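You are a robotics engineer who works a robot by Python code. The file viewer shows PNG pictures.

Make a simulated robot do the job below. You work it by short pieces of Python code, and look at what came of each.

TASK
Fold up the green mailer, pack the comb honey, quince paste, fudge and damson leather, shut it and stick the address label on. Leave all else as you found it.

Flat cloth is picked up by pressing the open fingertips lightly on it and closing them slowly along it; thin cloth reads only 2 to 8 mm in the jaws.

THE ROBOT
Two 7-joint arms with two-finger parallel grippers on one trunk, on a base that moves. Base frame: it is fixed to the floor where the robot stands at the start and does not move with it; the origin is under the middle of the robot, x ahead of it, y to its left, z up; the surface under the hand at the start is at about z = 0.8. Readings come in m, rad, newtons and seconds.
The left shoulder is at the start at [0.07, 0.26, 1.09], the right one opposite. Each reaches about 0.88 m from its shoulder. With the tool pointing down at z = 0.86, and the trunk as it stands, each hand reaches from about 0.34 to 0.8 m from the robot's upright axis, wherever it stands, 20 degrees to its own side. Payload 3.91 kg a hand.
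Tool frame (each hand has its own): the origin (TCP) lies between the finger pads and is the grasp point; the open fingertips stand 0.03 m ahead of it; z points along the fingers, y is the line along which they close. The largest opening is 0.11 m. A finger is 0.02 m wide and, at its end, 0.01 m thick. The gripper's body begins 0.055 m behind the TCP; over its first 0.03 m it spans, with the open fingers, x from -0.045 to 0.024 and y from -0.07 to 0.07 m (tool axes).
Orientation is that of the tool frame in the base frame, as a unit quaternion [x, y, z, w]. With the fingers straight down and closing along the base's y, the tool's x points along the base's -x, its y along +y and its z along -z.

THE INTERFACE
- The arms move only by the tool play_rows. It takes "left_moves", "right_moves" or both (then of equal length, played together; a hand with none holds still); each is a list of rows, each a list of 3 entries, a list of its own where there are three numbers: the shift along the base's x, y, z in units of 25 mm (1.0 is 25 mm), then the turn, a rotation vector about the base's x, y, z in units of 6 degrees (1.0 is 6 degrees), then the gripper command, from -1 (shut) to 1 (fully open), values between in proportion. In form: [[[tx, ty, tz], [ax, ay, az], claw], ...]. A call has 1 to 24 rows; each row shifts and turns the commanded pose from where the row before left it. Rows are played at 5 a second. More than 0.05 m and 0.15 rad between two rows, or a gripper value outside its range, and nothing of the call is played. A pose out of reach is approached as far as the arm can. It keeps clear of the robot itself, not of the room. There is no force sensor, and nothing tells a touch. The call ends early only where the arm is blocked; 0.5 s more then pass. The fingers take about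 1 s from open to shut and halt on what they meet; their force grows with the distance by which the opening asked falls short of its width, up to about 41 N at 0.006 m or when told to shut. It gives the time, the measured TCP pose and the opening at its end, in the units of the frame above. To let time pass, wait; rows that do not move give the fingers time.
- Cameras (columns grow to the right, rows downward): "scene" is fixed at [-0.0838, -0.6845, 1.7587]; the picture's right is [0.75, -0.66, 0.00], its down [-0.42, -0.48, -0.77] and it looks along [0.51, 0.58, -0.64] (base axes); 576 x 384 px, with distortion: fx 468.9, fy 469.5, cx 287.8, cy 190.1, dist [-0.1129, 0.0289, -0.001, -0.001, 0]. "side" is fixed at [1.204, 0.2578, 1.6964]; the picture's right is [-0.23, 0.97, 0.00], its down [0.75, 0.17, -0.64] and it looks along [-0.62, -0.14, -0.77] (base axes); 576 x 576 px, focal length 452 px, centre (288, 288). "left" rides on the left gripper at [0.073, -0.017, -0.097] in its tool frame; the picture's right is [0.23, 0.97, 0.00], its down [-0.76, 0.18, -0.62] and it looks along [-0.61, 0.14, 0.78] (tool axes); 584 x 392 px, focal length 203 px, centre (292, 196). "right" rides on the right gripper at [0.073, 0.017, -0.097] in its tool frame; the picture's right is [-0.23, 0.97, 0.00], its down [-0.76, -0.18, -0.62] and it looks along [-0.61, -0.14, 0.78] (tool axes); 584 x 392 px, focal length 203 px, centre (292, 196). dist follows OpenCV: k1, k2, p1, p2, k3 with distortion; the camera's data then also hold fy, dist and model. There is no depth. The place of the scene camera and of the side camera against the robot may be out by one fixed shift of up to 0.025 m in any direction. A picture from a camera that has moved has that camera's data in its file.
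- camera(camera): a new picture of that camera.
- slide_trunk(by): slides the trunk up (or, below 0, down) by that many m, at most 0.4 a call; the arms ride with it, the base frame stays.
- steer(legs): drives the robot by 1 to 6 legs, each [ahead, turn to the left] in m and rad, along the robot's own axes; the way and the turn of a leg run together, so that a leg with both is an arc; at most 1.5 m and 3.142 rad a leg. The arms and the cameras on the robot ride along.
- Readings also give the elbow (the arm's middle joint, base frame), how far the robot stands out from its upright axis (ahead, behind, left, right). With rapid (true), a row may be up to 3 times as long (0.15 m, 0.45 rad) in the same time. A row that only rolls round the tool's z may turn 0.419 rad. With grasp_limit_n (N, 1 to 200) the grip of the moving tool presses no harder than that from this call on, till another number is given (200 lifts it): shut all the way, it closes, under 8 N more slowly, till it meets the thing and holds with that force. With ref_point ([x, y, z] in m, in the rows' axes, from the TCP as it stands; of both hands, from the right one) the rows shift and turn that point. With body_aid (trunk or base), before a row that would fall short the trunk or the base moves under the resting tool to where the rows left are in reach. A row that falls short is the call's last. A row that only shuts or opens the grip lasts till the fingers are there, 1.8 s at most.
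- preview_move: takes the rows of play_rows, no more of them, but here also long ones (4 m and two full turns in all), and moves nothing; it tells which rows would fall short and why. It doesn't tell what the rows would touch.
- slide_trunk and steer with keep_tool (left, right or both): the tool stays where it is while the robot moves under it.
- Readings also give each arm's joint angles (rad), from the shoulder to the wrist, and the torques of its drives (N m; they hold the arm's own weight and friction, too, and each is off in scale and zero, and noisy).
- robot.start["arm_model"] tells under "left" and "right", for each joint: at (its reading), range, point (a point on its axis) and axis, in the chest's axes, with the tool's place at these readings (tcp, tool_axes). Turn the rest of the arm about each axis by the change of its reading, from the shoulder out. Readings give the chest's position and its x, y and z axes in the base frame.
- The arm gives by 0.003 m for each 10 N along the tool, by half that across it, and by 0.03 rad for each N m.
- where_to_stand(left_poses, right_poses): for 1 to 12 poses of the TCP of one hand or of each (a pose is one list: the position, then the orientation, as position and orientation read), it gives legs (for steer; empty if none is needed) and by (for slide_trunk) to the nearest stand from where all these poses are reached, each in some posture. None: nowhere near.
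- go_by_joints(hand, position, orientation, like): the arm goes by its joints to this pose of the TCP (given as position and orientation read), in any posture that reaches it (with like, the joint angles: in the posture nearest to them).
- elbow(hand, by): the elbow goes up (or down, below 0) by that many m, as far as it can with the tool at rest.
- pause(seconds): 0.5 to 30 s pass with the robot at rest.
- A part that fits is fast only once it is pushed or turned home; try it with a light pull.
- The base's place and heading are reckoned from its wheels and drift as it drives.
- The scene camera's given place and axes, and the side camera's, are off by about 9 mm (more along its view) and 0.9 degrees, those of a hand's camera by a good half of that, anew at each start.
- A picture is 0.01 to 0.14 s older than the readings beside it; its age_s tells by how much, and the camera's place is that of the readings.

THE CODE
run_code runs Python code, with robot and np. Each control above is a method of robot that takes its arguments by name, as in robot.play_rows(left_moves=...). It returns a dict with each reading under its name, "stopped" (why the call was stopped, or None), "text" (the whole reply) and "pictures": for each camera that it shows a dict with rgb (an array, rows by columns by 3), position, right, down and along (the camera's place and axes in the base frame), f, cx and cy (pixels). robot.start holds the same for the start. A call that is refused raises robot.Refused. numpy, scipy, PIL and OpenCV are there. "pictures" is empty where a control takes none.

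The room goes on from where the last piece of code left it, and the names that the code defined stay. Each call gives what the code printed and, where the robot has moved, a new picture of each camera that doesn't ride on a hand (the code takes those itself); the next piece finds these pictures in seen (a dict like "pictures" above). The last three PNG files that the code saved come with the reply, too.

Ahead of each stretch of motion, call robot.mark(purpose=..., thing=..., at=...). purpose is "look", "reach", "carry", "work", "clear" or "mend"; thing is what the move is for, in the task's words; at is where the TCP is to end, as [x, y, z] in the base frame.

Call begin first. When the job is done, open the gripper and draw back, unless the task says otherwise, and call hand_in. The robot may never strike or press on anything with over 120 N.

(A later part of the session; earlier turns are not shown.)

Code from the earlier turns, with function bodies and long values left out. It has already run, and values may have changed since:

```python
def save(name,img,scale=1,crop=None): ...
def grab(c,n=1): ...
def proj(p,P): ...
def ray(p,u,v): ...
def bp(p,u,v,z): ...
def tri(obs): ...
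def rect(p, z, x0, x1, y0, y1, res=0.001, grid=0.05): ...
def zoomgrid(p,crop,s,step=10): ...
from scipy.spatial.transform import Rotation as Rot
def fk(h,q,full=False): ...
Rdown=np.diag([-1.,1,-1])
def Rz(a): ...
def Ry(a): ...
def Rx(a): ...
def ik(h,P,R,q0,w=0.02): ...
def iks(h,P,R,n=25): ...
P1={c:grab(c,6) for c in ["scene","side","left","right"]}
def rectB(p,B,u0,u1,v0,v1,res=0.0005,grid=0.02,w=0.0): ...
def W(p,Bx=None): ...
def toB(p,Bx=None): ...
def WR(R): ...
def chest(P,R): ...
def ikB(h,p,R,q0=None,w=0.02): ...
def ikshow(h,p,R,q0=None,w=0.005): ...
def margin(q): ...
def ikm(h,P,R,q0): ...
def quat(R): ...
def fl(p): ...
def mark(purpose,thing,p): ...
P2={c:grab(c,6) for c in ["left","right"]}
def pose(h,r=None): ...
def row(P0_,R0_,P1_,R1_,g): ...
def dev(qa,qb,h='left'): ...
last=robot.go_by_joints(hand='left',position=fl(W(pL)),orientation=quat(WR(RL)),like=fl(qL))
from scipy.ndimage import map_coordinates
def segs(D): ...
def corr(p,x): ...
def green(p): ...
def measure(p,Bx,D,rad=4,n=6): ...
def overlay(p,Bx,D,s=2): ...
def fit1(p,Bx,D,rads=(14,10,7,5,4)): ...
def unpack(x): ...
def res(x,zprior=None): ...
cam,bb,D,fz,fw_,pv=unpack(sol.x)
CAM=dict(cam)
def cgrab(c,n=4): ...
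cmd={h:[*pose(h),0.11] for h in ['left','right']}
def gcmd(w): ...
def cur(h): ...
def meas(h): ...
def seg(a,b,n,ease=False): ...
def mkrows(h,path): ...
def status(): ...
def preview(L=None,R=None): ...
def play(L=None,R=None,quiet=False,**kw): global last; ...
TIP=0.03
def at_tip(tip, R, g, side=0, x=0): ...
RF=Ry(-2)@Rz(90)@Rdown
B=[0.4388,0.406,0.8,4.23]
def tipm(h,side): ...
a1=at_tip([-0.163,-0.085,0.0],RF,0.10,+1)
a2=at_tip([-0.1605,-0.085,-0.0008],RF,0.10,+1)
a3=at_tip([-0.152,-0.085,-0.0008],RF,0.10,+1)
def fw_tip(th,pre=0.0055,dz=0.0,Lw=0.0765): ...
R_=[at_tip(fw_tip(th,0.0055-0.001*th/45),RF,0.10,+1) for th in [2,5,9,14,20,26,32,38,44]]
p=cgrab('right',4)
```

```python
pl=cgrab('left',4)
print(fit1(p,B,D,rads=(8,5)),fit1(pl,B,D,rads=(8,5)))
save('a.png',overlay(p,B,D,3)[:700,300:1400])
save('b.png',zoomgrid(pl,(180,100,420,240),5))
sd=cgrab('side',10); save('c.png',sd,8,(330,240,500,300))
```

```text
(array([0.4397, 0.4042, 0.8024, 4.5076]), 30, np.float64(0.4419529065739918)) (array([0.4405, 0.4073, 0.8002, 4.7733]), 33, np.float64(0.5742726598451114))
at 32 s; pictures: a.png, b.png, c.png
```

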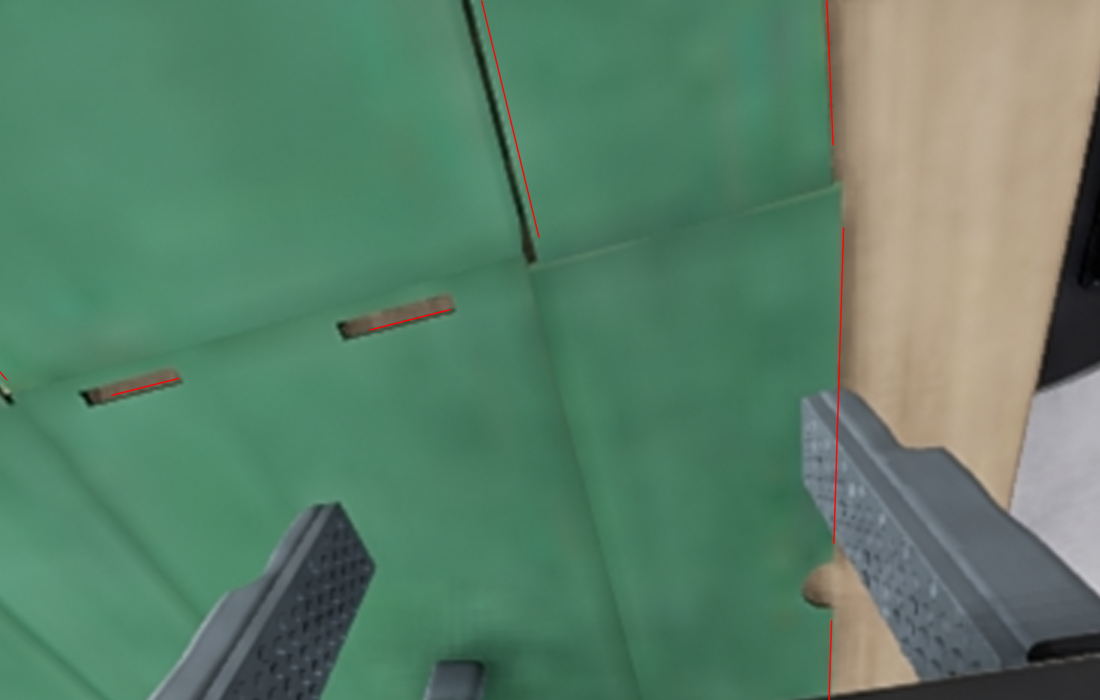

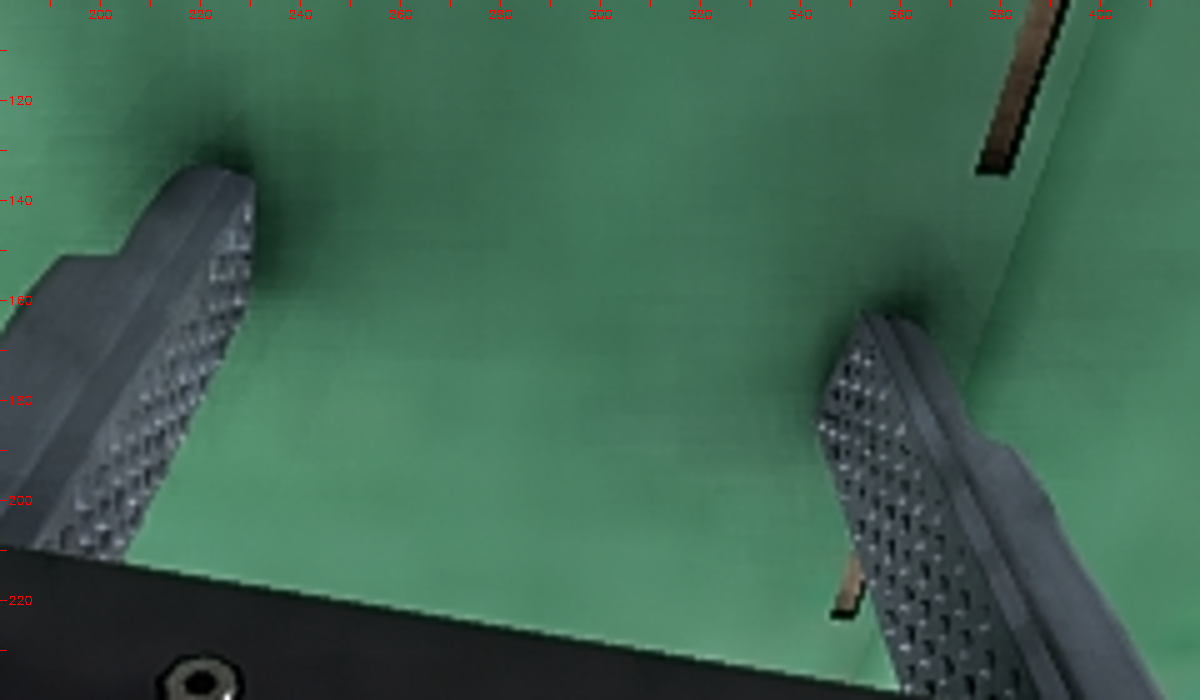

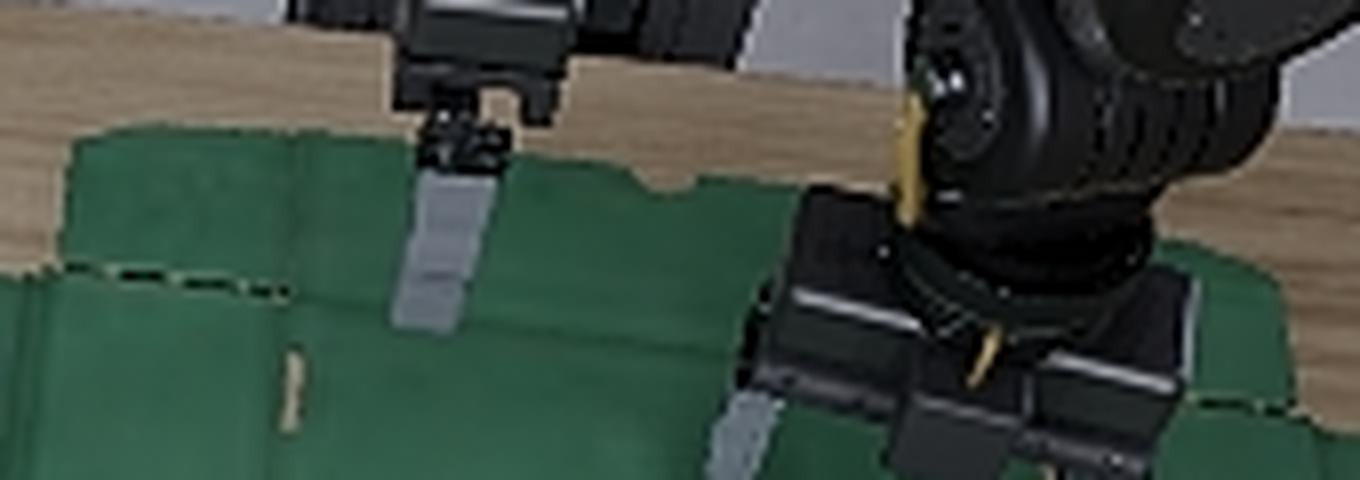

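```python
def edgeplot(q,b):
    m=measure(q,b,D,5,n=8); S=segs(D)
    X=np.array([[*(S[int(i)][0]+(S[int(i)][1]-S[int(i)][0])*t),0] for i,t in m[:,:2]])
    e=((m[:,2:4]-proj(q,W(X,b)))*m[:,4:6]).sum(1)
    return {int(i):(np.round(X[m[:,0]==i].mean(0)[:2]*1e3).astype(int).tolist(),round(float(np.median(e[m[:,0]==i])),2)) for i in np.unique(m[:,0])}
s0=corr(P1['side'],CAM['side'])
b0=fit1(s0,bb[0],D,rads=(4,))[0]; b1=fit1(sd,b0,D,rads=(5,4))[0]; print(b0,b1)
e0=edgeplot(s0,b0); e1=edgeplot(sd,b1)
for k in e1: print(k,e0.get(k),e1[k])
print(edgeplot(p,[0.4405,0.406,0.8015,4.75]))
```

```text
[0.4649 0.4001 0.8    3.4879] [0.4662 0.4005 0.7999 3.9224]
0 ([-158, 66], 0.1) ([-158, 25], 0.42)
1 ([114, 199], -0.21) ([114, 199], -0.24)
2 ([153, 156], -0.26) ([153, 156], -0.23)
3 ([76, 245], 0.13) ([76, 245], -0.04)
4 ([43, 119], -0.17) ([43, 119], -0.22)
6 ([-114, 199], 0.03) ([-114, 199], 0.02)
8 ([-76, 245], 0.04) ([-76, 245], 0.09)
11 ([0, 283], -0.27) ([0, 283], -0.35)
12 ([258, 181], -0.04) ([258, 181], 0.02)
13 ([298, 149], 0.25) ([298, 149], 0.11)
14 ([345, 108], 0.18) ([345, 108], 0.15)
15 ([387, 45], 0.04) ([387, 45], 0.04)
16 ([-158, -66], 0.13) ([-158, -66], 0.42)
17 ([114, -199], -0.2) ([114, -199], -0.17)
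18 ([153, -156], -0.23) ([153, -156], -0.11)
19 ([76, -245], 0.44) ([76, -245], 0.29)
20 ([43, -119], -0.16) ([43, -119], -0.09)
22 ([-114, -199], -0.21) ([-114, -199], -0.17)
23 ([-153, -151], 0.21) ([-153, -151], 0.48)
24 ([-76, -245], 0.18) ([-76, -245], 0.1)
25 ([-43, -119], -0.14) ([-43, -119], -0.1)
26 ([-83, -169], -0.12) ([-83, -169], -0.02)
27 ([0, -283], -0.25) ([0, -283], -0.28)
28 ([258, -181], 0.07) ([258, -181], 0.09)
29 ([298, -149], 0.37) ([298, -149], -0.15)
30 ([342, -108], 0.06) ([339, -108], 0.09)
31 ([387, -28], 0.43) ([387, -28], 0.5)
{0: ([-158, 39], 0.69), 14: ([362, 108], -1.81), 16: ([-158, -94], 2.12), 18: ([154, -148], 0.22), 23: ([-154, -141], 3.1), 26: ([-83, -130], 0.21)}
at 32 s; pictures: none, as the robot has not moved
```

```python
B=[0.4403,0.4062,0.8,4.7]
pl_,Rl_,gl_=cur('left')
L=seg(cur('left'),(pl_-[0,0,0.004],Rl_,gl_),3)
G=0.096; vv=-0.05
def fw_tip(th,pre,dz=0.0,v=vv,Lw=0.0765):
    t=np.radians(th)
    return [-0.081-Lw*np.cos(t)+pre,v,Lw*np.sin(t)-dz]
a1=at_tip([-0.165,vv,0.012],RF,G,1); a2=at_tip([-0.163,vv,-0.0008],RF,G,1); a3=at_tip([-0.1495,vv,-0.0008],RF,G,1)
R_=seg(cur('right'),a1,4)+seg(a1,a2,2)+[a2]
mark("mend","green mailer front wall",a3[0])
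play(L=L)
if preview(R=R_+seg(a2,a3,3)):
    play(R=R_+seg(a2,a3,3),grasp_limit_n=4)
print(tipm('right',1),last['right_joint torques'])
p=cgrab('right',4); save('a.png',zoomgrid(p,(130,70,420,250),4))
```

```text
left pos [-2.2 63.6 32.9] err [0.7 0.7 8.9] rot err [-0.03 -0.23  0.14] g 86.1/85.0 [ 1.27  0.04 -2.    1.23 -1.06 -0.14  2.62]
right pos [-86.5 -83.8  85.8] err [-1.7  0.6  0.9] rot err [-0.34 -0.34  0.14] g 101.1/100.0 [ 1.42  0.16 -2.1   1.8  -1.07 -0.31  1.62]
preview: every row is in reach
STOPPED stopped in row 10 (left hand): the arm was blocked; the commanded pose is now the measured one
left pos [ 0.9 62.6 33.1] err [ 3.9 -0.2  9.1] rot err [0.   0.   0.26] g 86.1/85.0 [ 1.27  0.04 -2.    1.22 -1.06 -0.14  2.62]
right pos [-106.3  -49.9   32.6] err [0. 0. 0.] rot err [0. 0. 0.] g 94.6/96.0 [ 1.3   0.05 -2.14  1.66 -1.02 -0.35  1.59]
[-0.1528 -0.05    0.0013] [15.03, -1.13, 5.76, 1.39, 0.57, -0.29, -0.16]
at 36 s; pictures: scene, side, a.png
```

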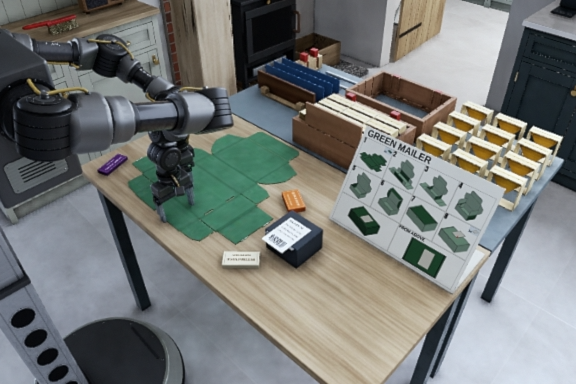

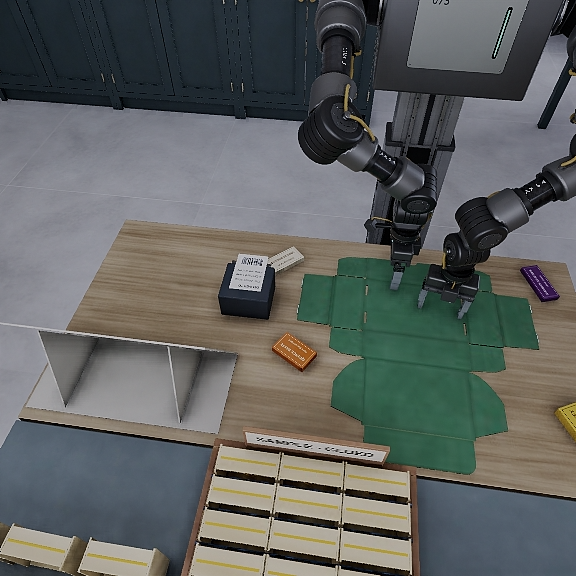

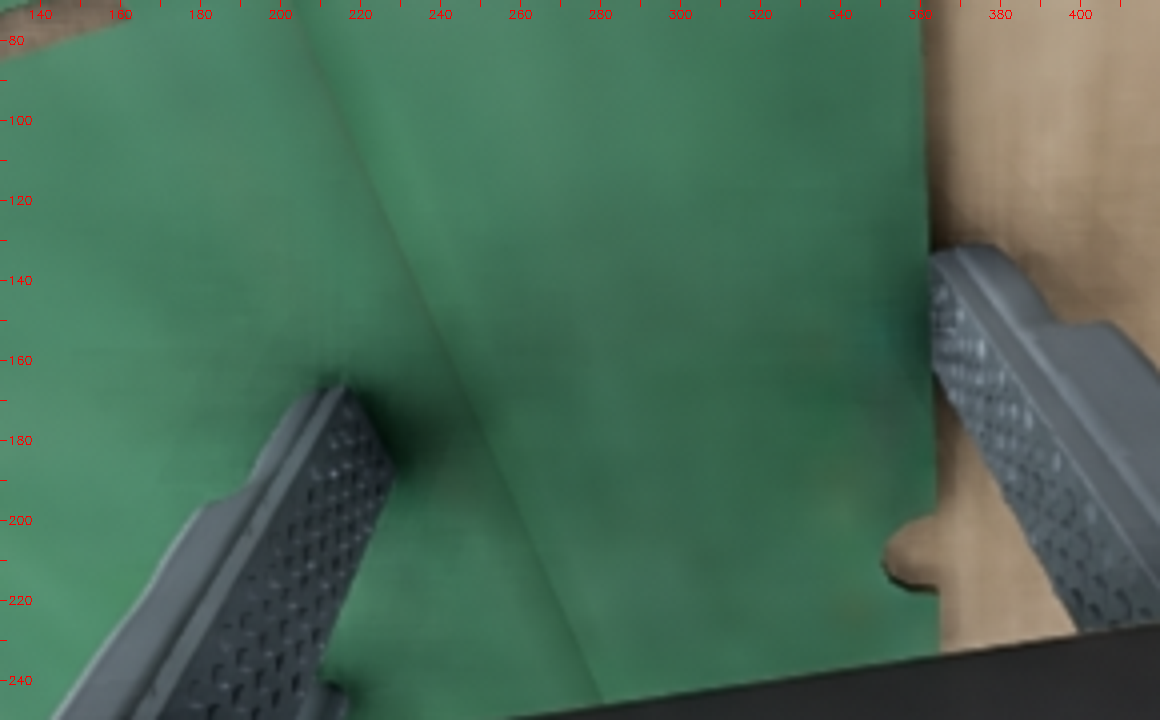

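```python
for h in cmd: cmd[h]=[*pose(h),cmd[h][2]]
def refit_side():
    sd=cgrab('side',6); b=fit1(sd,bS,D,rads=(6,4))[0]
    # carry the change seen by the fixed camera into the reckoned frame
    d=Rz(REF[1][3]-REF[0][3])@(np.array(b[:3])-np.array(REF[0][:3]))
    return b,[REF[1][0]+d[0],REF[1][1]+d[1],0.8,REF[1][3]+b[3]-REF[0][3]]
REF=(b0,[0.4388,0.406,0.8,4.23]); bS=b1
bS,Bn=refit_side(); print(bS,Bn)
pl=cgrab('left',4); print(fit1(pl,Bn,D,rads=(8,5)))
B=Bn
t0=tipm('right',1); print(t0)
pl_,Rl_,gl_=cur('left')
L=seg(cur('left'),(np.array([pl_[0],pl_[1],0.0265]),Rl_,gl_),2)
RF=Ry(-2)@Rz(90)@Rdown
G=0.096
def fw_tip(th,pre,dz=0.0,v=t0[1],Lw=0.0765,u0=t0[0]):
    t=np.radians(th)
    return [u0+Lw*(1-np.cos(t))+pre,v,Lw*np.sin(t)-dz]
R_=[at_tip(fw_tip(0,0.001),RF,G,1)]*2+[at_tip(fw_tip(0,0.005,0.0005),RF,G,1)]+[at_tip(fw_tip(th,pre),RF,G,1) for th,pre in [(1,0.006),(6,0.007),(12,0.008),(18,0.0085),(24,0.0085)]]
mark("work","green mailer front wall",R_[-1][0])
play(L=L,R=R_,grasp_limit_n=200)
print(tipm('right',1),last['right_joint torques'])
p=cgrab('right',4); save('a.png',p,2)
```

```text
[0.4703 0.4015 0.8    4.4456] [np.float64(0.444241878954037), np.float64(0.4074620667068808), 0.8, np.float64(5.187663592568908)]
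(array([0.4444, 0.4089, 0.7994, 5.4029]), 34, np.float64(0.8669351873202766))
[-0.1572 -0.0496  0.0013]
left pos [-1.9 62.7 33.1] err [0.7 0.9 6.6] rot err [-0.18 -0.44  0.23] g 84.5/85.0 [ 1.27  0.03 -2.    1.21 -1.06 -0.14  2.61]
right pos [-96.4 -50.   61.9] err [-1.2 -0.3 -0.9] rot err [0.07 0.05 0.08] g 95.7/96.0 [ 1.35  0.07 -2.1   1.69 -1.05 -0.31  1.59]
[-0.1432 -0.05    0.0303] [15.55, -1.08, 5.74, 1.55, 0.07, 0.08, -0.27]
at 38 s; pictures: scene, side, a.png
```

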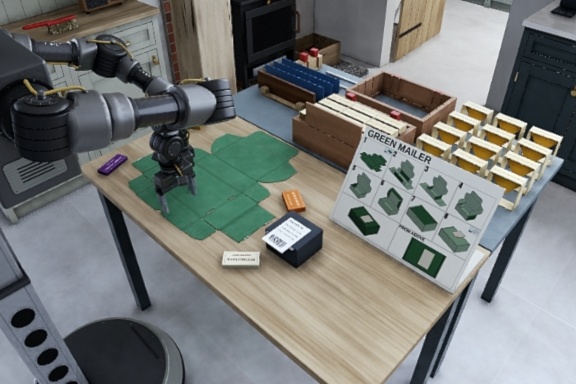

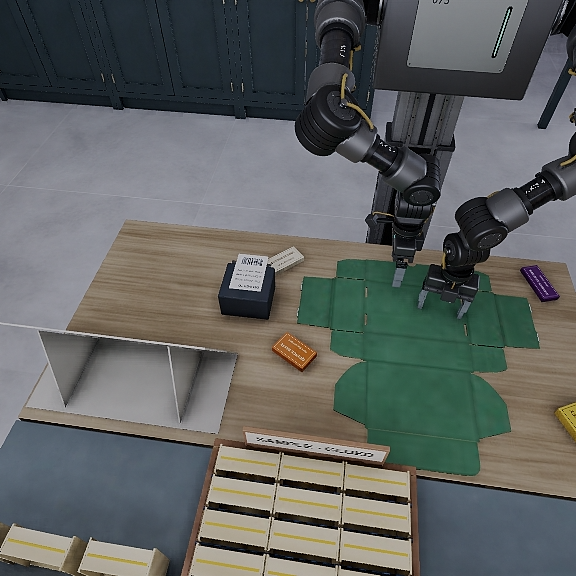

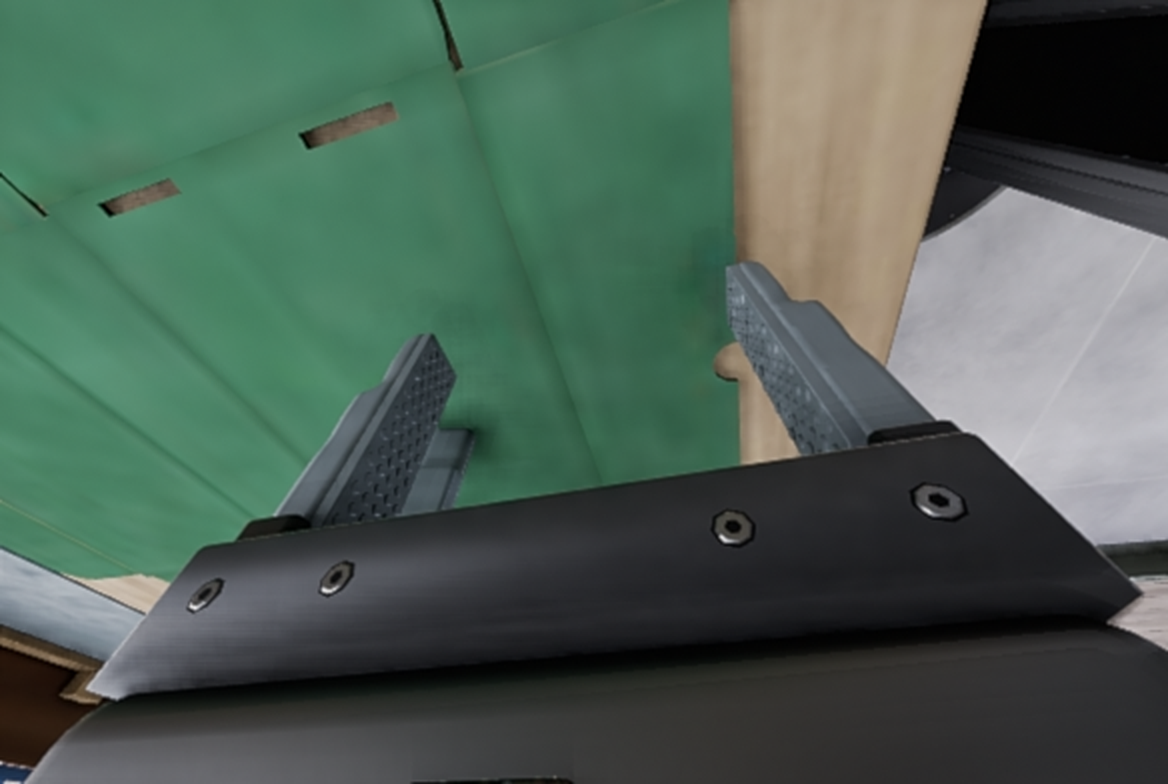

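```python
bS,Bn=refit_side(); print(bS,Bn)
pl=cgrab('left',4); print(fit1(pl,Bn,D,rads=(8,5)))
sd=cgrab('side',10)
e1=edgeplot(sd,bS)
for k in [0,16,23,7,2,18]: print(k,e0.get(k),e1.get(k))
print(toB(bp(p,230.5,35,0.8017),Bn),[toB(bp(p,*uv,0.8017),Bn) for uv in [(365,5),(366,60),(367,120),(370,220),(357,180)]])
print([toB(bp(p,*uv,0.8017),Bn) for uv in [(152,70),(197,56),(52,105),(88,94)]], toB(p['position'],Bn))
save('a.png',zoomgrid(p,(200,0,440,240),4))
save('b.png',pl,2)
```

```text
[0.4736 0.4023 0.7994 5.6341] [np.float64(0.44754039427870607), np.float64(0.40825931906000473), 0.8, np.float64(6.376196872178889)]
(array([0.4475, 0.4089, 0.7987, 6.3647]), 33, np.float64(0.6214317295645504))
0 ([-158, 66], 0.1) ([-158, 25], 0.08)
16 ([-158, -66], 0.13) ([-158, -76], 0.05)
23 ([-153, -151], 0.21) ([-153, -151], 0.15)
7 ([-153, 151], 0.21) None
2 ([153, 156], -0.26) ([153, 156], -0.32)
18 ([153, -156], -0.23) ([153, -156], -0.13)
[-0.0805 -0.1242  0.0017] [array([-0.156 , -0.1175,  0.0017]), array([-0.1558, -0.0923,  0.0017]), array([-0.1554, -0.0552,  0.0017]), array([-0.1556,  0.0503,  0.0017]), array([-0.1455, -0.0037,  0.0017])]
[array([-0.0234, -0.1208,  0.0017]), array([-0.0559, -0.1201,  0.0017]), array([ 0.063 , -0.1205,  0.0017]), array([ 0.0304, -0.1198,  0.0017])] [-0.1206 -0.1161  0.151 ]
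at 38 s; pictures: a.png, b.png
```

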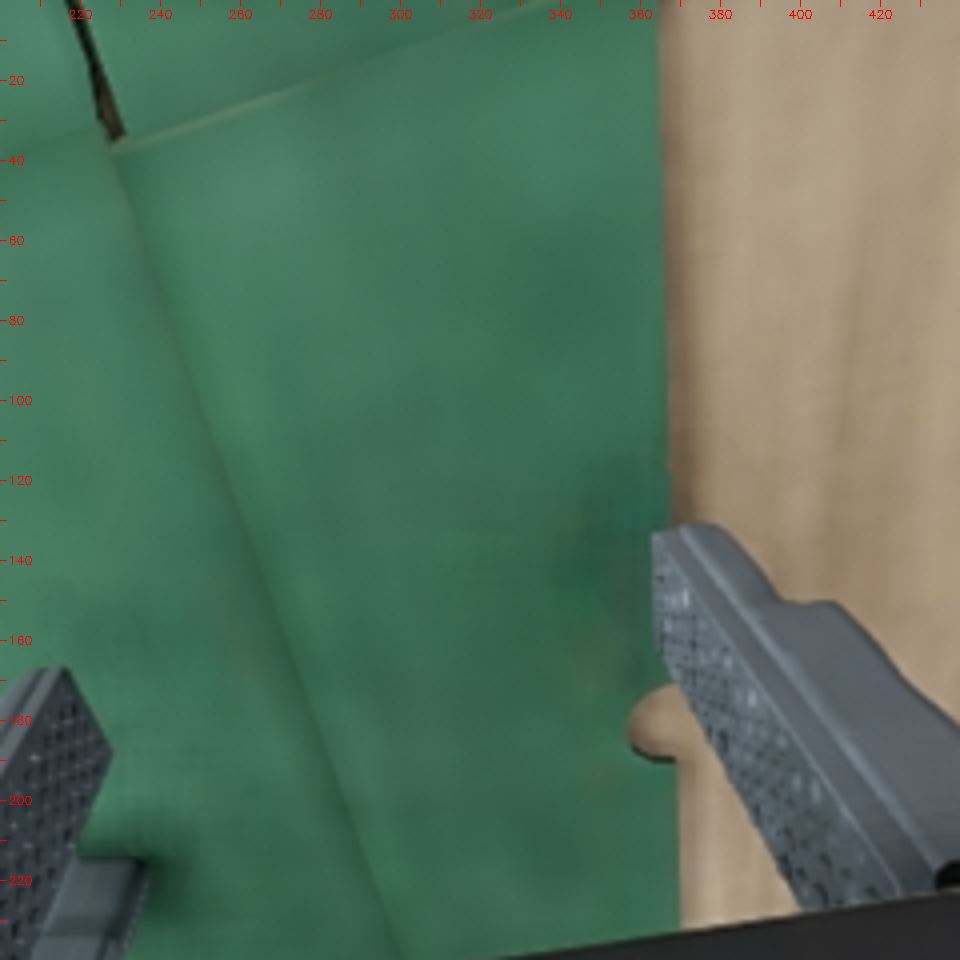

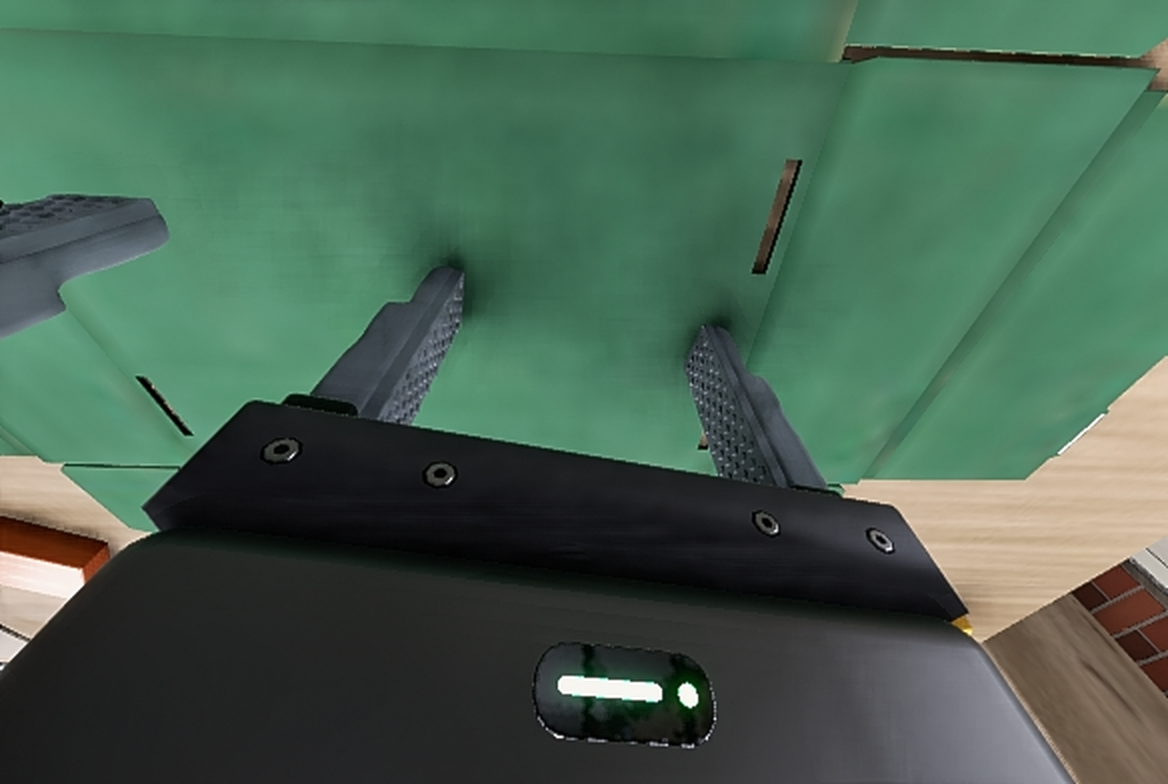

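```python
B=Bn
def side_to_cur(p):
    # re-express a fixed camera in the robot's reckoned frame
    q=dict(p); dR=Rz(REF[1][3]-REF[0][3])
    q['position']=dR@(p['position']-np.array([*REF[0][:2],0.8]))+np.array([*REF[1][:2],0.8])
    for k in ['right','down','along']: q[k]=dR@p[k]
    return q
def fixed(c,n=6): return side_to_cur(cgrab(c,n))
sd=fixed('side')
save('a.png',rectB(sd,B,-0.26,0.3,-0.45,0.45,0.0007,w=0.0))
save('b.png',rectB(corr(P2['right'],CAM['right']),B,-0.26,0.3,-0.45,0.45,0.0007))
save('c.png',rectB(corr(P2['left'],CAM['left']),B,-0.26,0.3,-0.45,0.45,0.0007))
```

```text
at 38 s; pictures: a.png, b.png, c.png
```

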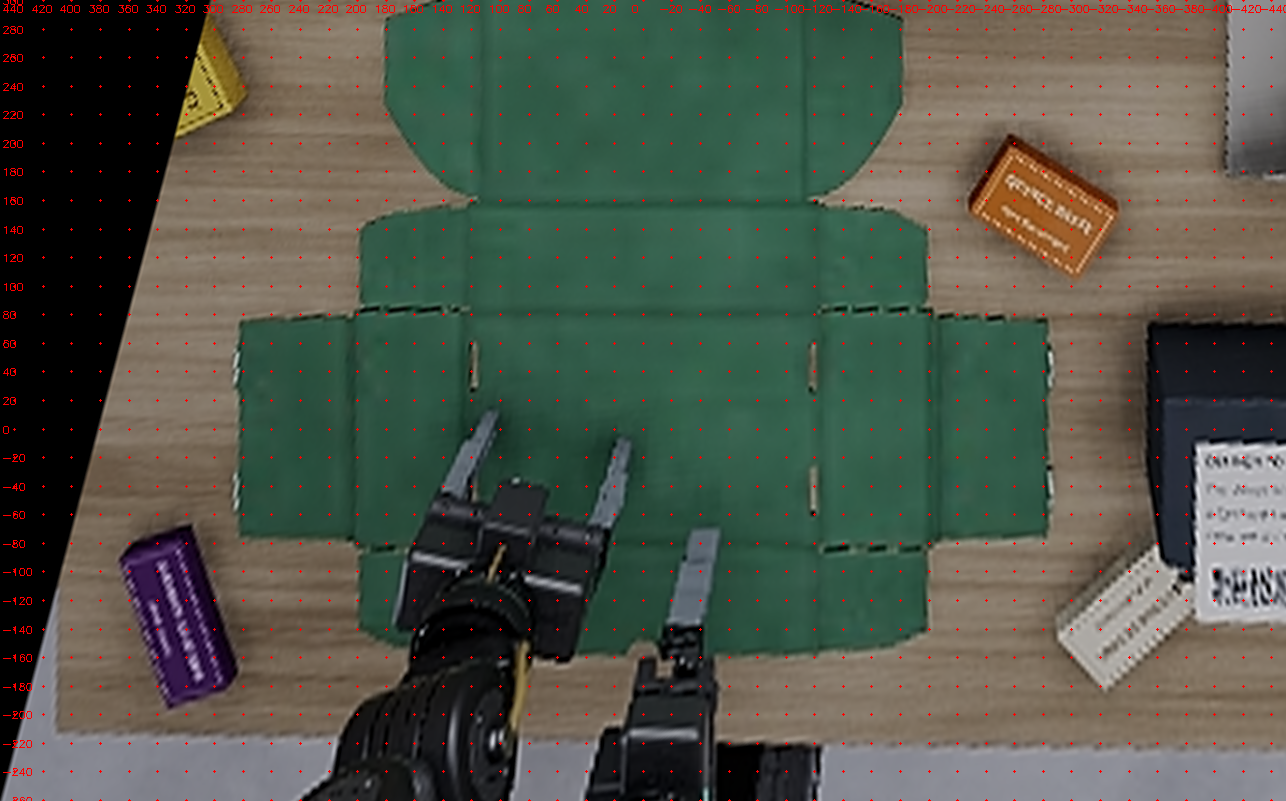

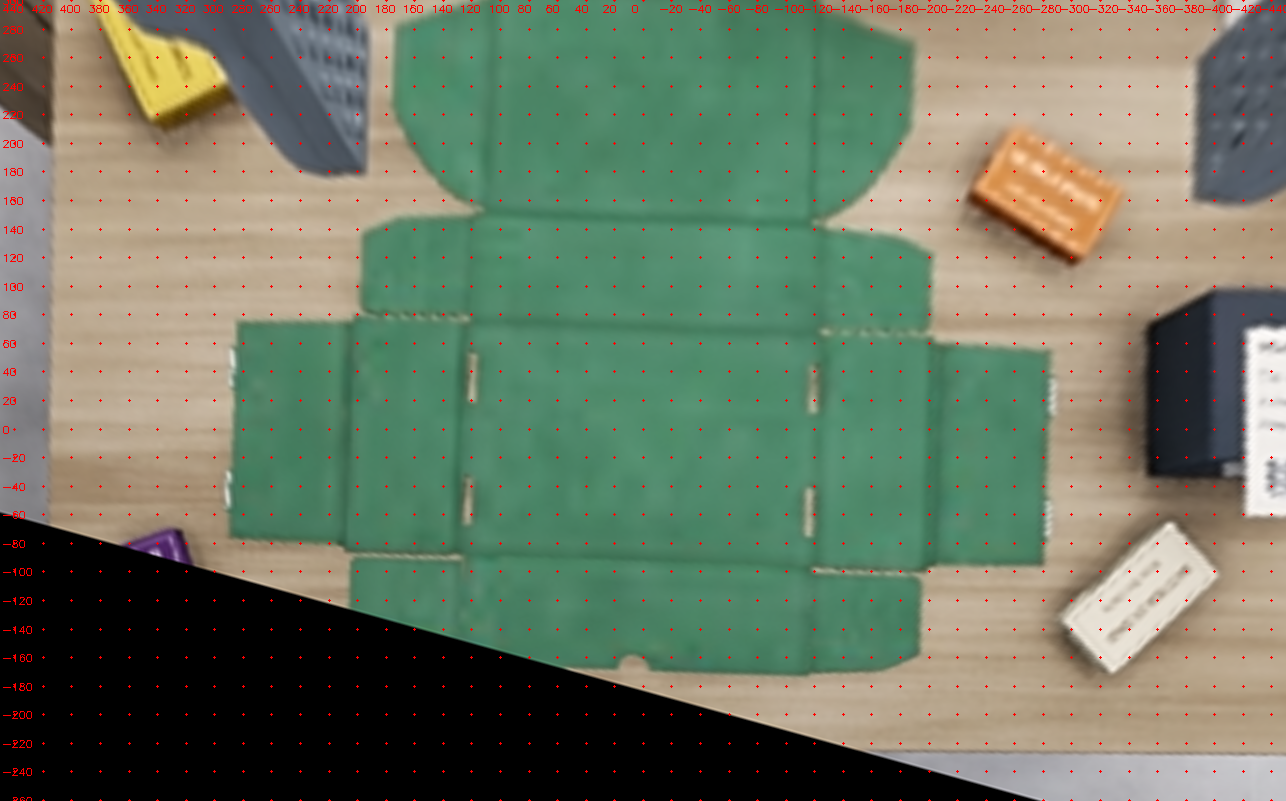

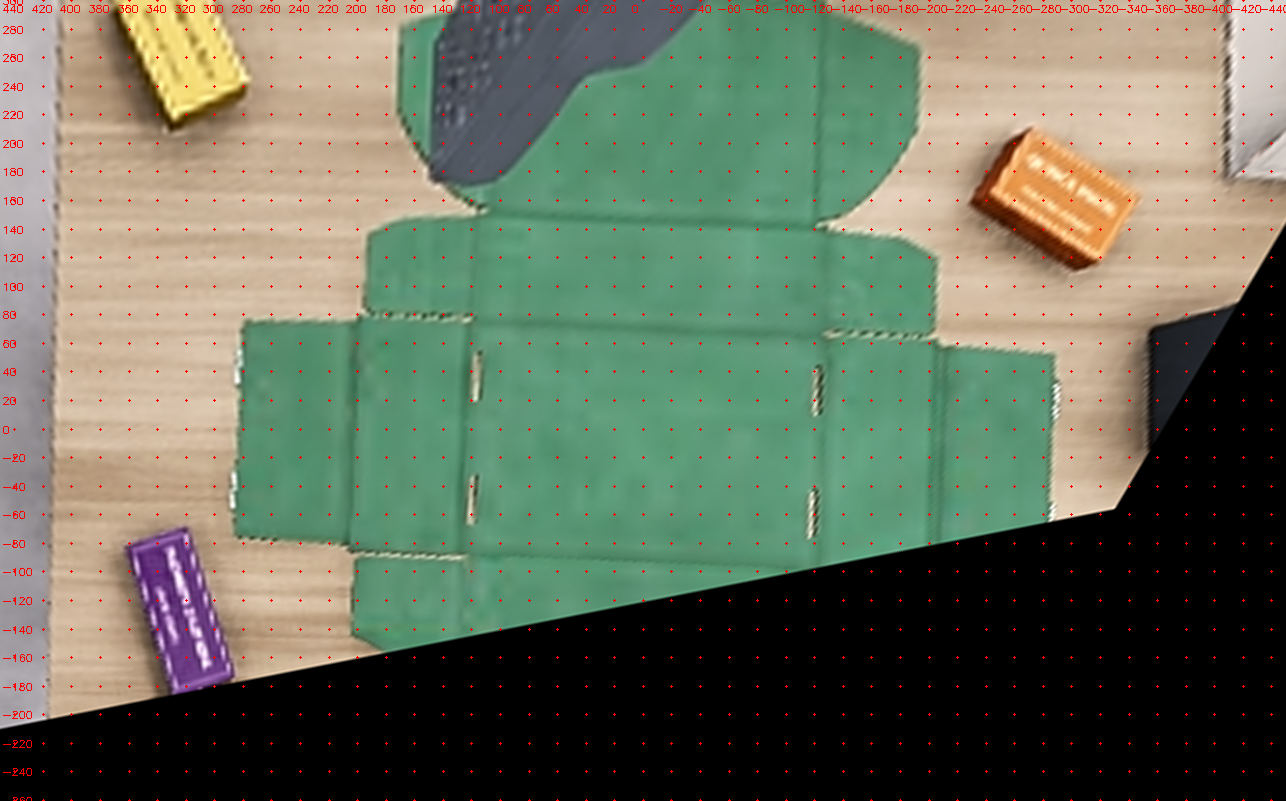

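```python
pl_,Rl_,gl_=cur('left')
l1=(np.array([pl_[0],pl_[1],0.0302]),Rl_,gl_); l2=(l1[0]+[-0.081,-0.001,0],Rl_,gl_)
L=[l1]+seg(l1,l2,9,True)
def RFg(gam): return Ry(-gam)@Rz(90)@Rdown
G=0.05
r2=at_tip([-0.08-0.1575-0.012,-0.085,0.03],RFg(28),G,1)
R_=seg(cur('right'),r2,10,'out')
if preview(L,R_):
    mark("work","green mailer",l2[0])
    play(L,R_)
print(last['text'])
bS[0]-=0.08*np.cos(np.radians(5.6)); bS[1]-=0.08*np.sin(np.radians(5.6))
bS,Bn=refit_side(); print(bS,Bn)
pl=cgrab('left',4); print(fit1(pl,Bn,D,rads=(8,5)))
p=cgrab('right',4); save('a.png',overlay(p,Bn,D))
```

```text
preview: right hand would fall short: row 7, 8, 9 (row 7: joint 3, 5 at its end (1 is at the shoulder); short by 0.006 m and 0.017 rad; another posture of the arm reaches the last pose; with body_aid the robot looks for a place from which the rows are in reach)
time: 38.4
left_position: [0.4367, 0.4697, 0.8331]
left_orientation: [0.046, 0.999, -0.001, 0.004]
left_gripper_width: 0.0845
left_joint angles: [1.267, 0.031, -1.998, 1.21, -1.056, -0.143, 2.613]
left_joint torques: [18.68, -1.16, 2.91, 0.66, 0.0, 0.18, -0.2]
left_elbow: [0.3467, 0.6524, 1.2165]
right_position: [0.3528, 0.349, 0.8619]
right_orientation: [0.739, -0.674, 0.011, -0.013]
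right_gripper_width: 0.0957
right_joint angles: [1.353, 0.068, -2.098, 1.688, -1.052, -0.312, 1.587]
right_joint torques: [15.55, -1.08, 5.74, 1.55, 0.07, 0.08, -0.27]
right_elbow: [0.3922, 0.1498, 1.2442]
left joints allow a turn about the tool's z of: [5.934, -0.698]
right joints allow a turn about the tool's z of: [1.571, -4.712]
trunk travel left (down, up): [-0.851, 0.089]
robot x, y, heading: [-0.0626, 0.3763, 0.072]
stands out: [0.569, 0.284, 0.329, 0.333]
chest position: [-0.0644, 0.375, 1.3411]
chest axes: [[0.9973, 0.0735, 0.0013], [-0.0735, 0.9973, 0.0001], [-0.0013, -0.0002, 1.0]]
[0.7147 0.4269 0.7976 5.7953] [np.float64(0.6882566232614963), np.float64(0.4360062794195371), 0.8, np.float64(6.537420104221768)]
Traceback (most recent call last):
  File "code28", line 15, in <module>
    pl=cgrab('left',4); print(fit1(pl,Bn,D,rads=(8,5)))
                              ~~~~^^^^^^^^^^^^^^^^^^^^
  File "code15", line 64, in fit1
    X=np.array([[*(S[int(i)][0]+(S[int(i)][1]-S[int(i)][0])*t),0] for i,t in m[:,:2]])
                                                                             ~^^^^^^
IndexError: too many indices for array: array is 1-dimensional, but 2 were indexed
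at 38 s; pictures: scene, side
```

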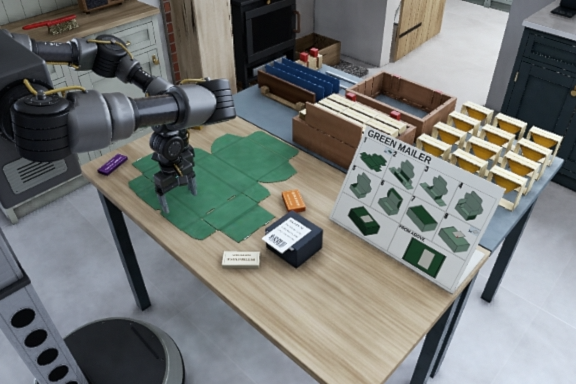

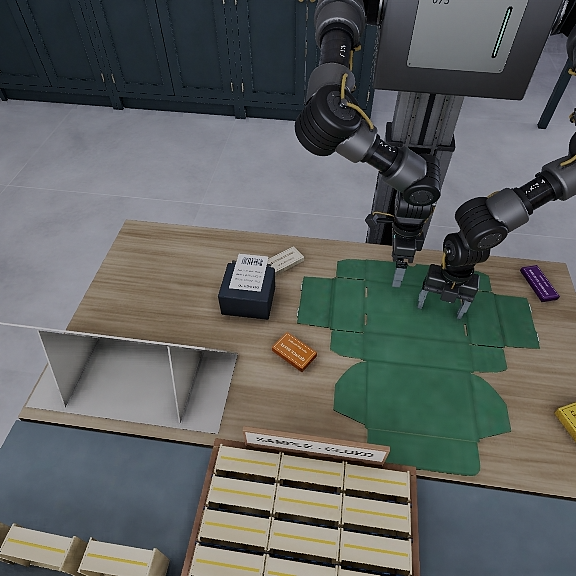

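```python
bS=np.array([0.4736,0.4023,0.7994,5.6341])
for du in [-0.08,-0.04,0]:
  for gam in [10,15,20,28]:
    a=at_tip([du-0.1575-0.005,-0.085,-0.015],RFg(gam),G,1)
    q,e,er=ikm('right',*chest(W(a[0]),WR(a[1])),np.array(last['right_joint angles']))
    print(du,gam,np.round(q,2),'%.3f %.2f m%.2f'%(e,er,margin(q)))
for gam in [15,20]:
    r2=at_tip([-0.08-0.1575-0.012,-0.085,0.02],RFg(gam),G,1); r3=at_tip([-0.08-0.1575+0.003,-0.085,-0.015],RFg(gam),G,1)
    preview(L,seg(cur('right'),r2,10,'out')+seg(r2,r3,3))
```

```text
-0.08 10 [ 1.13  0.08 -2.2   1.99 -1.2  -0.82  1.91] 0.000 0.00 m0.26
-0.08 15 [ 1.14  0.   -2.28  2.02 -1.26 -0.92  2.08] 0.000 0.00 m0.20
-0.08 20 [ 1.14 -0.11 -2.39  2.03 -1.35 -0.99  2.32] 0.000 0.00 m0.12
-0.08 28 [ 1.13 -0.28 -2.57  2.02 -1.47 -1.04  2.66] 0.004 0.04 m0.00
-0.04 10 [ 1.14  0.15 -2.1   1.91 -1.16 -0.77  1.72] 0.000 0.00 m0.30
-0.04 15 [ 1.14  0.11 -2.16  1.94 -1.2  -0.88  1.83] 0.000 0.00 m0.26
-0.04 20 [ 1.14  0.04 -2.23  1.96 -1.26 -0.98  1.99] 0.000 0.00 m0.20
-0.04 28 [ 1.15 -0.15 -2.44  1.97 -1.42 -1.07  2.42] 0.000 0.00 m0.05
0 10 [ 1.14  0.19 -2.03  1.81 -1.13 -0.7   1.55] 0.000 0.00 m0.33
0 15 [ 1.13  0.18 -2.05  1.85 -1.16 -0.83  1.62] 0.000 0.00 m0.31
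0 20 [ 1.11  0.16 -2.08  1.88 -1.2  -0.95  1.71] 0.000 0.00 m0.27
0 28 [ 1.11  0.07 -2.19  1.9  -1.31 -1.11  1.96] 0.000 0.00 m0.15
preview: every row is in reach
preview: every row is in reach
at 38 s; pictures: scene, side
```

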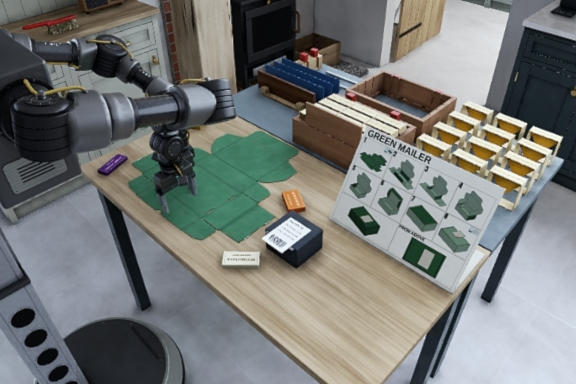

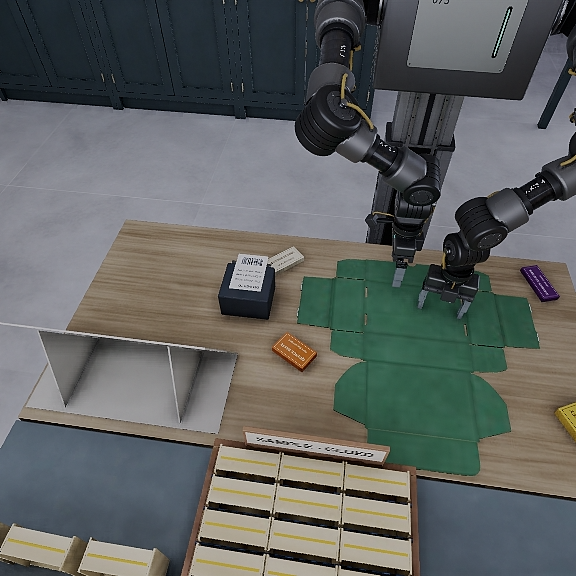

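```python
G=0.075
r2=at_tip([-0.08-0.1575-0.012,-0.085,0.02],RFg(20),G,1)
R_=seg(cur('right'),r2,10,'out')
if preview(L,R_):
    mark("work","green mailer",l2[0])
    play(L,R_)
    bS[0]-=0.08*np.cos(np.radians(5.6)); bS[1]-=0.08*np.sin(np.radians(5.6))
    Bn=[*W([-0.08,0,0]),B[3]]
    pl=cgrab('left',4); print(fit1(pl,Bn,D,rads=(14,8,5)))
    b_,Bn2=refit_side(); print(b_,Bn2)
    p=cgrab('right',4); save('a.png',overlay(p,Bn2,D))
```

```text
preview: every row is in reach
left pos [-85.8  60.8  32.1] err [-0.2  0.5  1.9] rot err [-0.07 -0.45 -0.11] g 84.4/85.0 [ 1.23  0.08 -1.98  1.54 -1.12 -0.33  2.85]
right pos [-224.8  -85.2   58.3] err [-0.3 -0.2 -2.7] rot err [-0.12  0.11 -0.06] g 75.0/75.0 [ 1.27 -0.22 -2.45  2.16 -1.38 -0.91  2.54]
(array([0.0304, 0.3719, 0.8   , 4.347 ]), 5, np.float64(0.2192915274268551))
Traceback (most recent call last):
  File "code30", line 11, in <module>
    b_,Bn2=refit_side(); print(b_,Bn2)
           ~~~~~~~~~~^^
  File "code25", line 4, in refit_side
    sd=cgrab('side',6); b=fit1(sd,bS,D,rads=(6,4))[0]
                          ~~~~^^^^^^^^^^^^^^^^^^^^
  File "code15", line 64, in fit1
    X=np.array([[*(S[int(i)][0]+(S[int(i)][1]-S[int(i)][0])*t),0] for i,t in m[:,:2]])
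                                                                             ~^^^^^^
IndexError: too many indices for array: array is 1-dimensional, but 2 were indexed
at 41 s; pictures: scene, side
```

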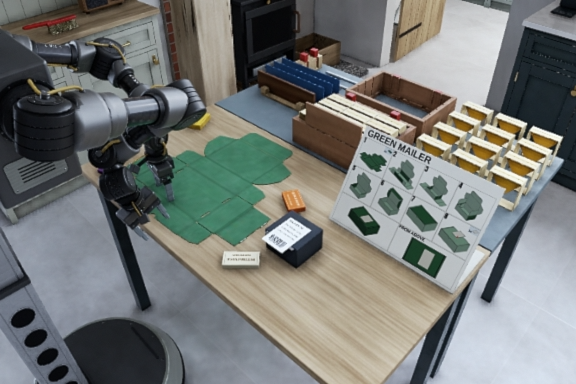

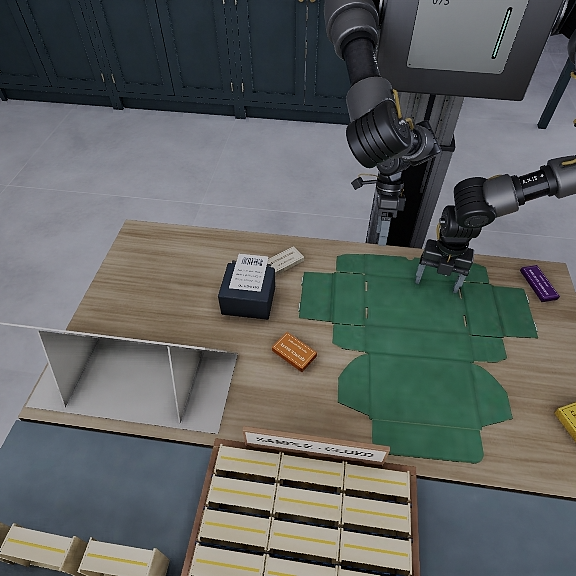

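```python
def fitfixed(p,b0,span=0.03,rot=4):
    G_=green(p); S=segs(D); X=[];N=[]
    for a,b,nn,k in S:
        if k=='e':
            for t in np.linspace(0,1,4): X.append([*(a+(b-a)*t),0]); N.append([*nn,0])
    X=np.array(X);N=np.array(N); best=None
    for dx in np.arange(-span,span+1e-6,0.004):
        for dy in np.arange(-span,span+1e-6,0.004):
            for da in np.arange(-rot,rot+.01,1):
                b=[b0[0]+dx,b0[1]+dy,0.8,b0[3]+da]
                ui=proj(p,W(X-N*0.005,b)); uo=proj(p,W(X+N*0.005,b))
                s=(map_coordinates(G_,ui[:,::-1].T-.5,order=1)-map_coordinates(G_,uo[:,::-1].T-.5,order=1)).sum()
                if best is None or s>best[0]: best=(s,b)
    return fit1(p,best[1],D,rads=(4,4))
sd=fixed('side'); o=fitfixed(sd,[*W([-0.02,0,0]),B[3]]); print(o)
pl=cgrab('left',4); print(fit1(pl,[*o[0][:2],0.8,o[0][3]],D,rads=(8,5)))
Bold=B
Bn=[o[0][0],o[0][1],0.8,o[0][3]]
print(toB([*Bn[:3]]),'table edge',toB(W([-0.219,0,0]),Bn),'damson',toB(W([-0.172,0.286,0]),Bn),'fudge',toB(W([-0.137,-0.29,0]),Bn),'quince',toB(W([0.11,-0.305,0]),Bn),toB(W([0.155,-0.228,0]),Bn))
save('a.png',overlay(sd,Bn,D,3)[650:1450,800:1728])
```

```text
(array([0.4248, 0.4062, 0.8001, 7.7927]), 162, np.float64(0.25212845236904974))
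(array([0.4226, 0.4065, 0.8004, 7.4018]), 29, np.float64(0.2529872183279787))
[-0.0228  0.0004  0.    ] table edge [-0.1962  0.0044  0.    ] damson [-0.1421  0.2892  0.    ] fudge [-0.1213 -0.2875  0.    ] quince [ 0.1252 -0.3086  0.    ] [ 0.1721 -0.2328  0.    ]
at 41 s; pictures: a.png
```

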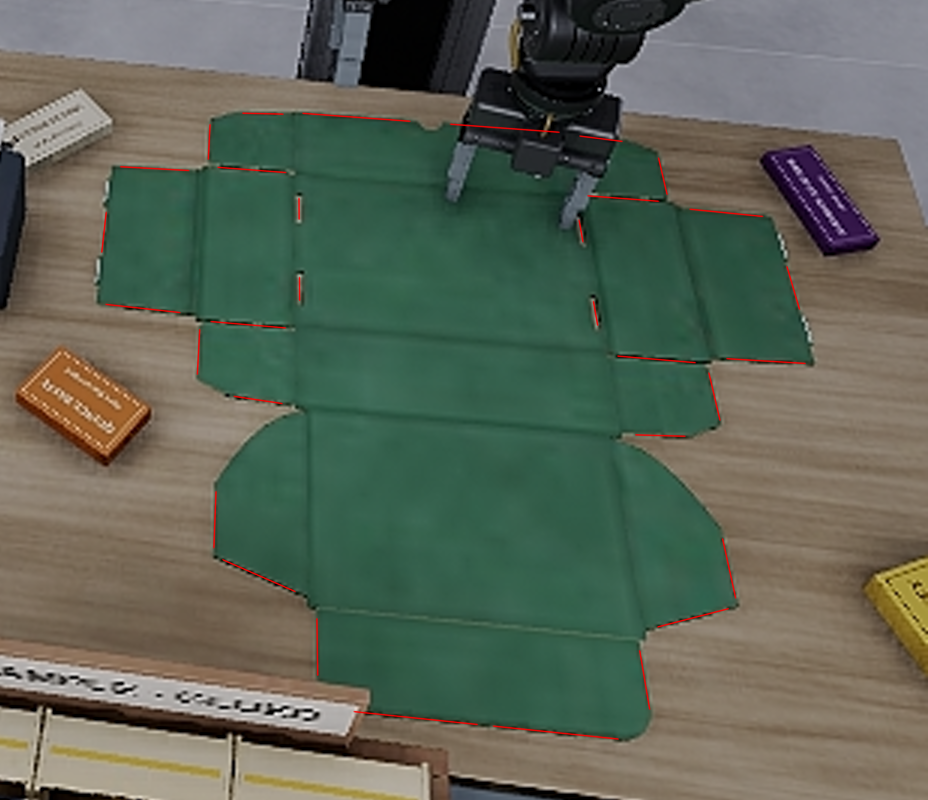

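```python
B=[0.424,0.4063,0.8,7.7]
def spline(keys,ns):
    # smooth path through key poses; ns rows for each leg
    from scipy.interpolate import PchipInterpolator as PI
    from scipy.spatial.transform import RotationSpline
    t=np.r_[0,np.cumsum(ns)].astype(float); tt=np.arange(1,int(t[-1])+1)
    P=PI(t,np.array([np.r_[k[0],k[2]] for k in keys]))(tt)
    out=[]
    for x,pp in zip(tt,P):
        i=min(np.searchsorted(t,x,side='left')-1,len(ns)-1); s=(x-t[i])/(t[i+1]-t[i])
        rv=Rot.from_matrix(keys[i+1][1]@keys[i][1].T).as_rotvec()
        out.append((pp[:3],Rot.from_rotvec(rv*s).as_matrix()@keys[i][1],float(pp[3])))
    return out
def K(p,R,g): return (np.array(p,float),R,g)
def chk(h,path):
    rows=mkrows(h,path)
    return max(np.linalg.norm(r[0])*0.025 for r in rows),max(np.linalg.norm(r[1])*6 for r in rows)
c=cur('left')
lk=[c,K(c[0]+[0.02,0.02,0.022],c[1],0.07),K([0.095,0.235,0.05],Rdown,0.0),K([0.097,0.24,0.0335],Rdown,0.0),K([0.097,0.24,0.030],Rdown,0.0)]
L=spline(lk,[2,7,2,1])
RP=RFg(-3); G=0.075
rk=[cur('right'),at_tip([0.07,-0.235,0.03],RP,G,-1),at_tip([0.087,-0.24,0.004],RP,G,-1),at_tip([0.087,-0.24,0.0],RP,G,-1)]
R_=spline(rk,[9,2,1])
print(chk('left',L),chk('right',R_))
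if preview(L,R_):
    mark("reach","green mailer",R_[-1][0])
    play(L,R_)
print(tipm('left',0),tipm('right',-1))
save('a.png',cgrab('left'),2); save('b.png',cgrab('right'),2)
```

```text
(np.float64(0.038303116962669484), np.float64(1.885952798823211)) (np.float64(0.048189940186347396), np.float64(2.5597281350129624))
preview: every row is in reach
left pos [ 96.1 242.   29.4] err [-0.9  2.  -0.6] rot err [-0.13 -0.22 -0.02] g 0.2/0.0 [ 1.29  0.35 -2.    1.12 -0.98 -0.02  2.45]
right pos [  52.6 -239.7   32.4] err [1.4 0.3 0.5] rot err [ 0.03 -0.24  0.16] g 74.7/75.0 [ 1.35  0.33 -2.16  1.18 -0.91  0.08  0.86]
[ 0.0962  0.2419 -0.0006] [ 0.0884 -0.2396  0.0006]
at 44 s; pictures: scene, side, a.png, b.png
```

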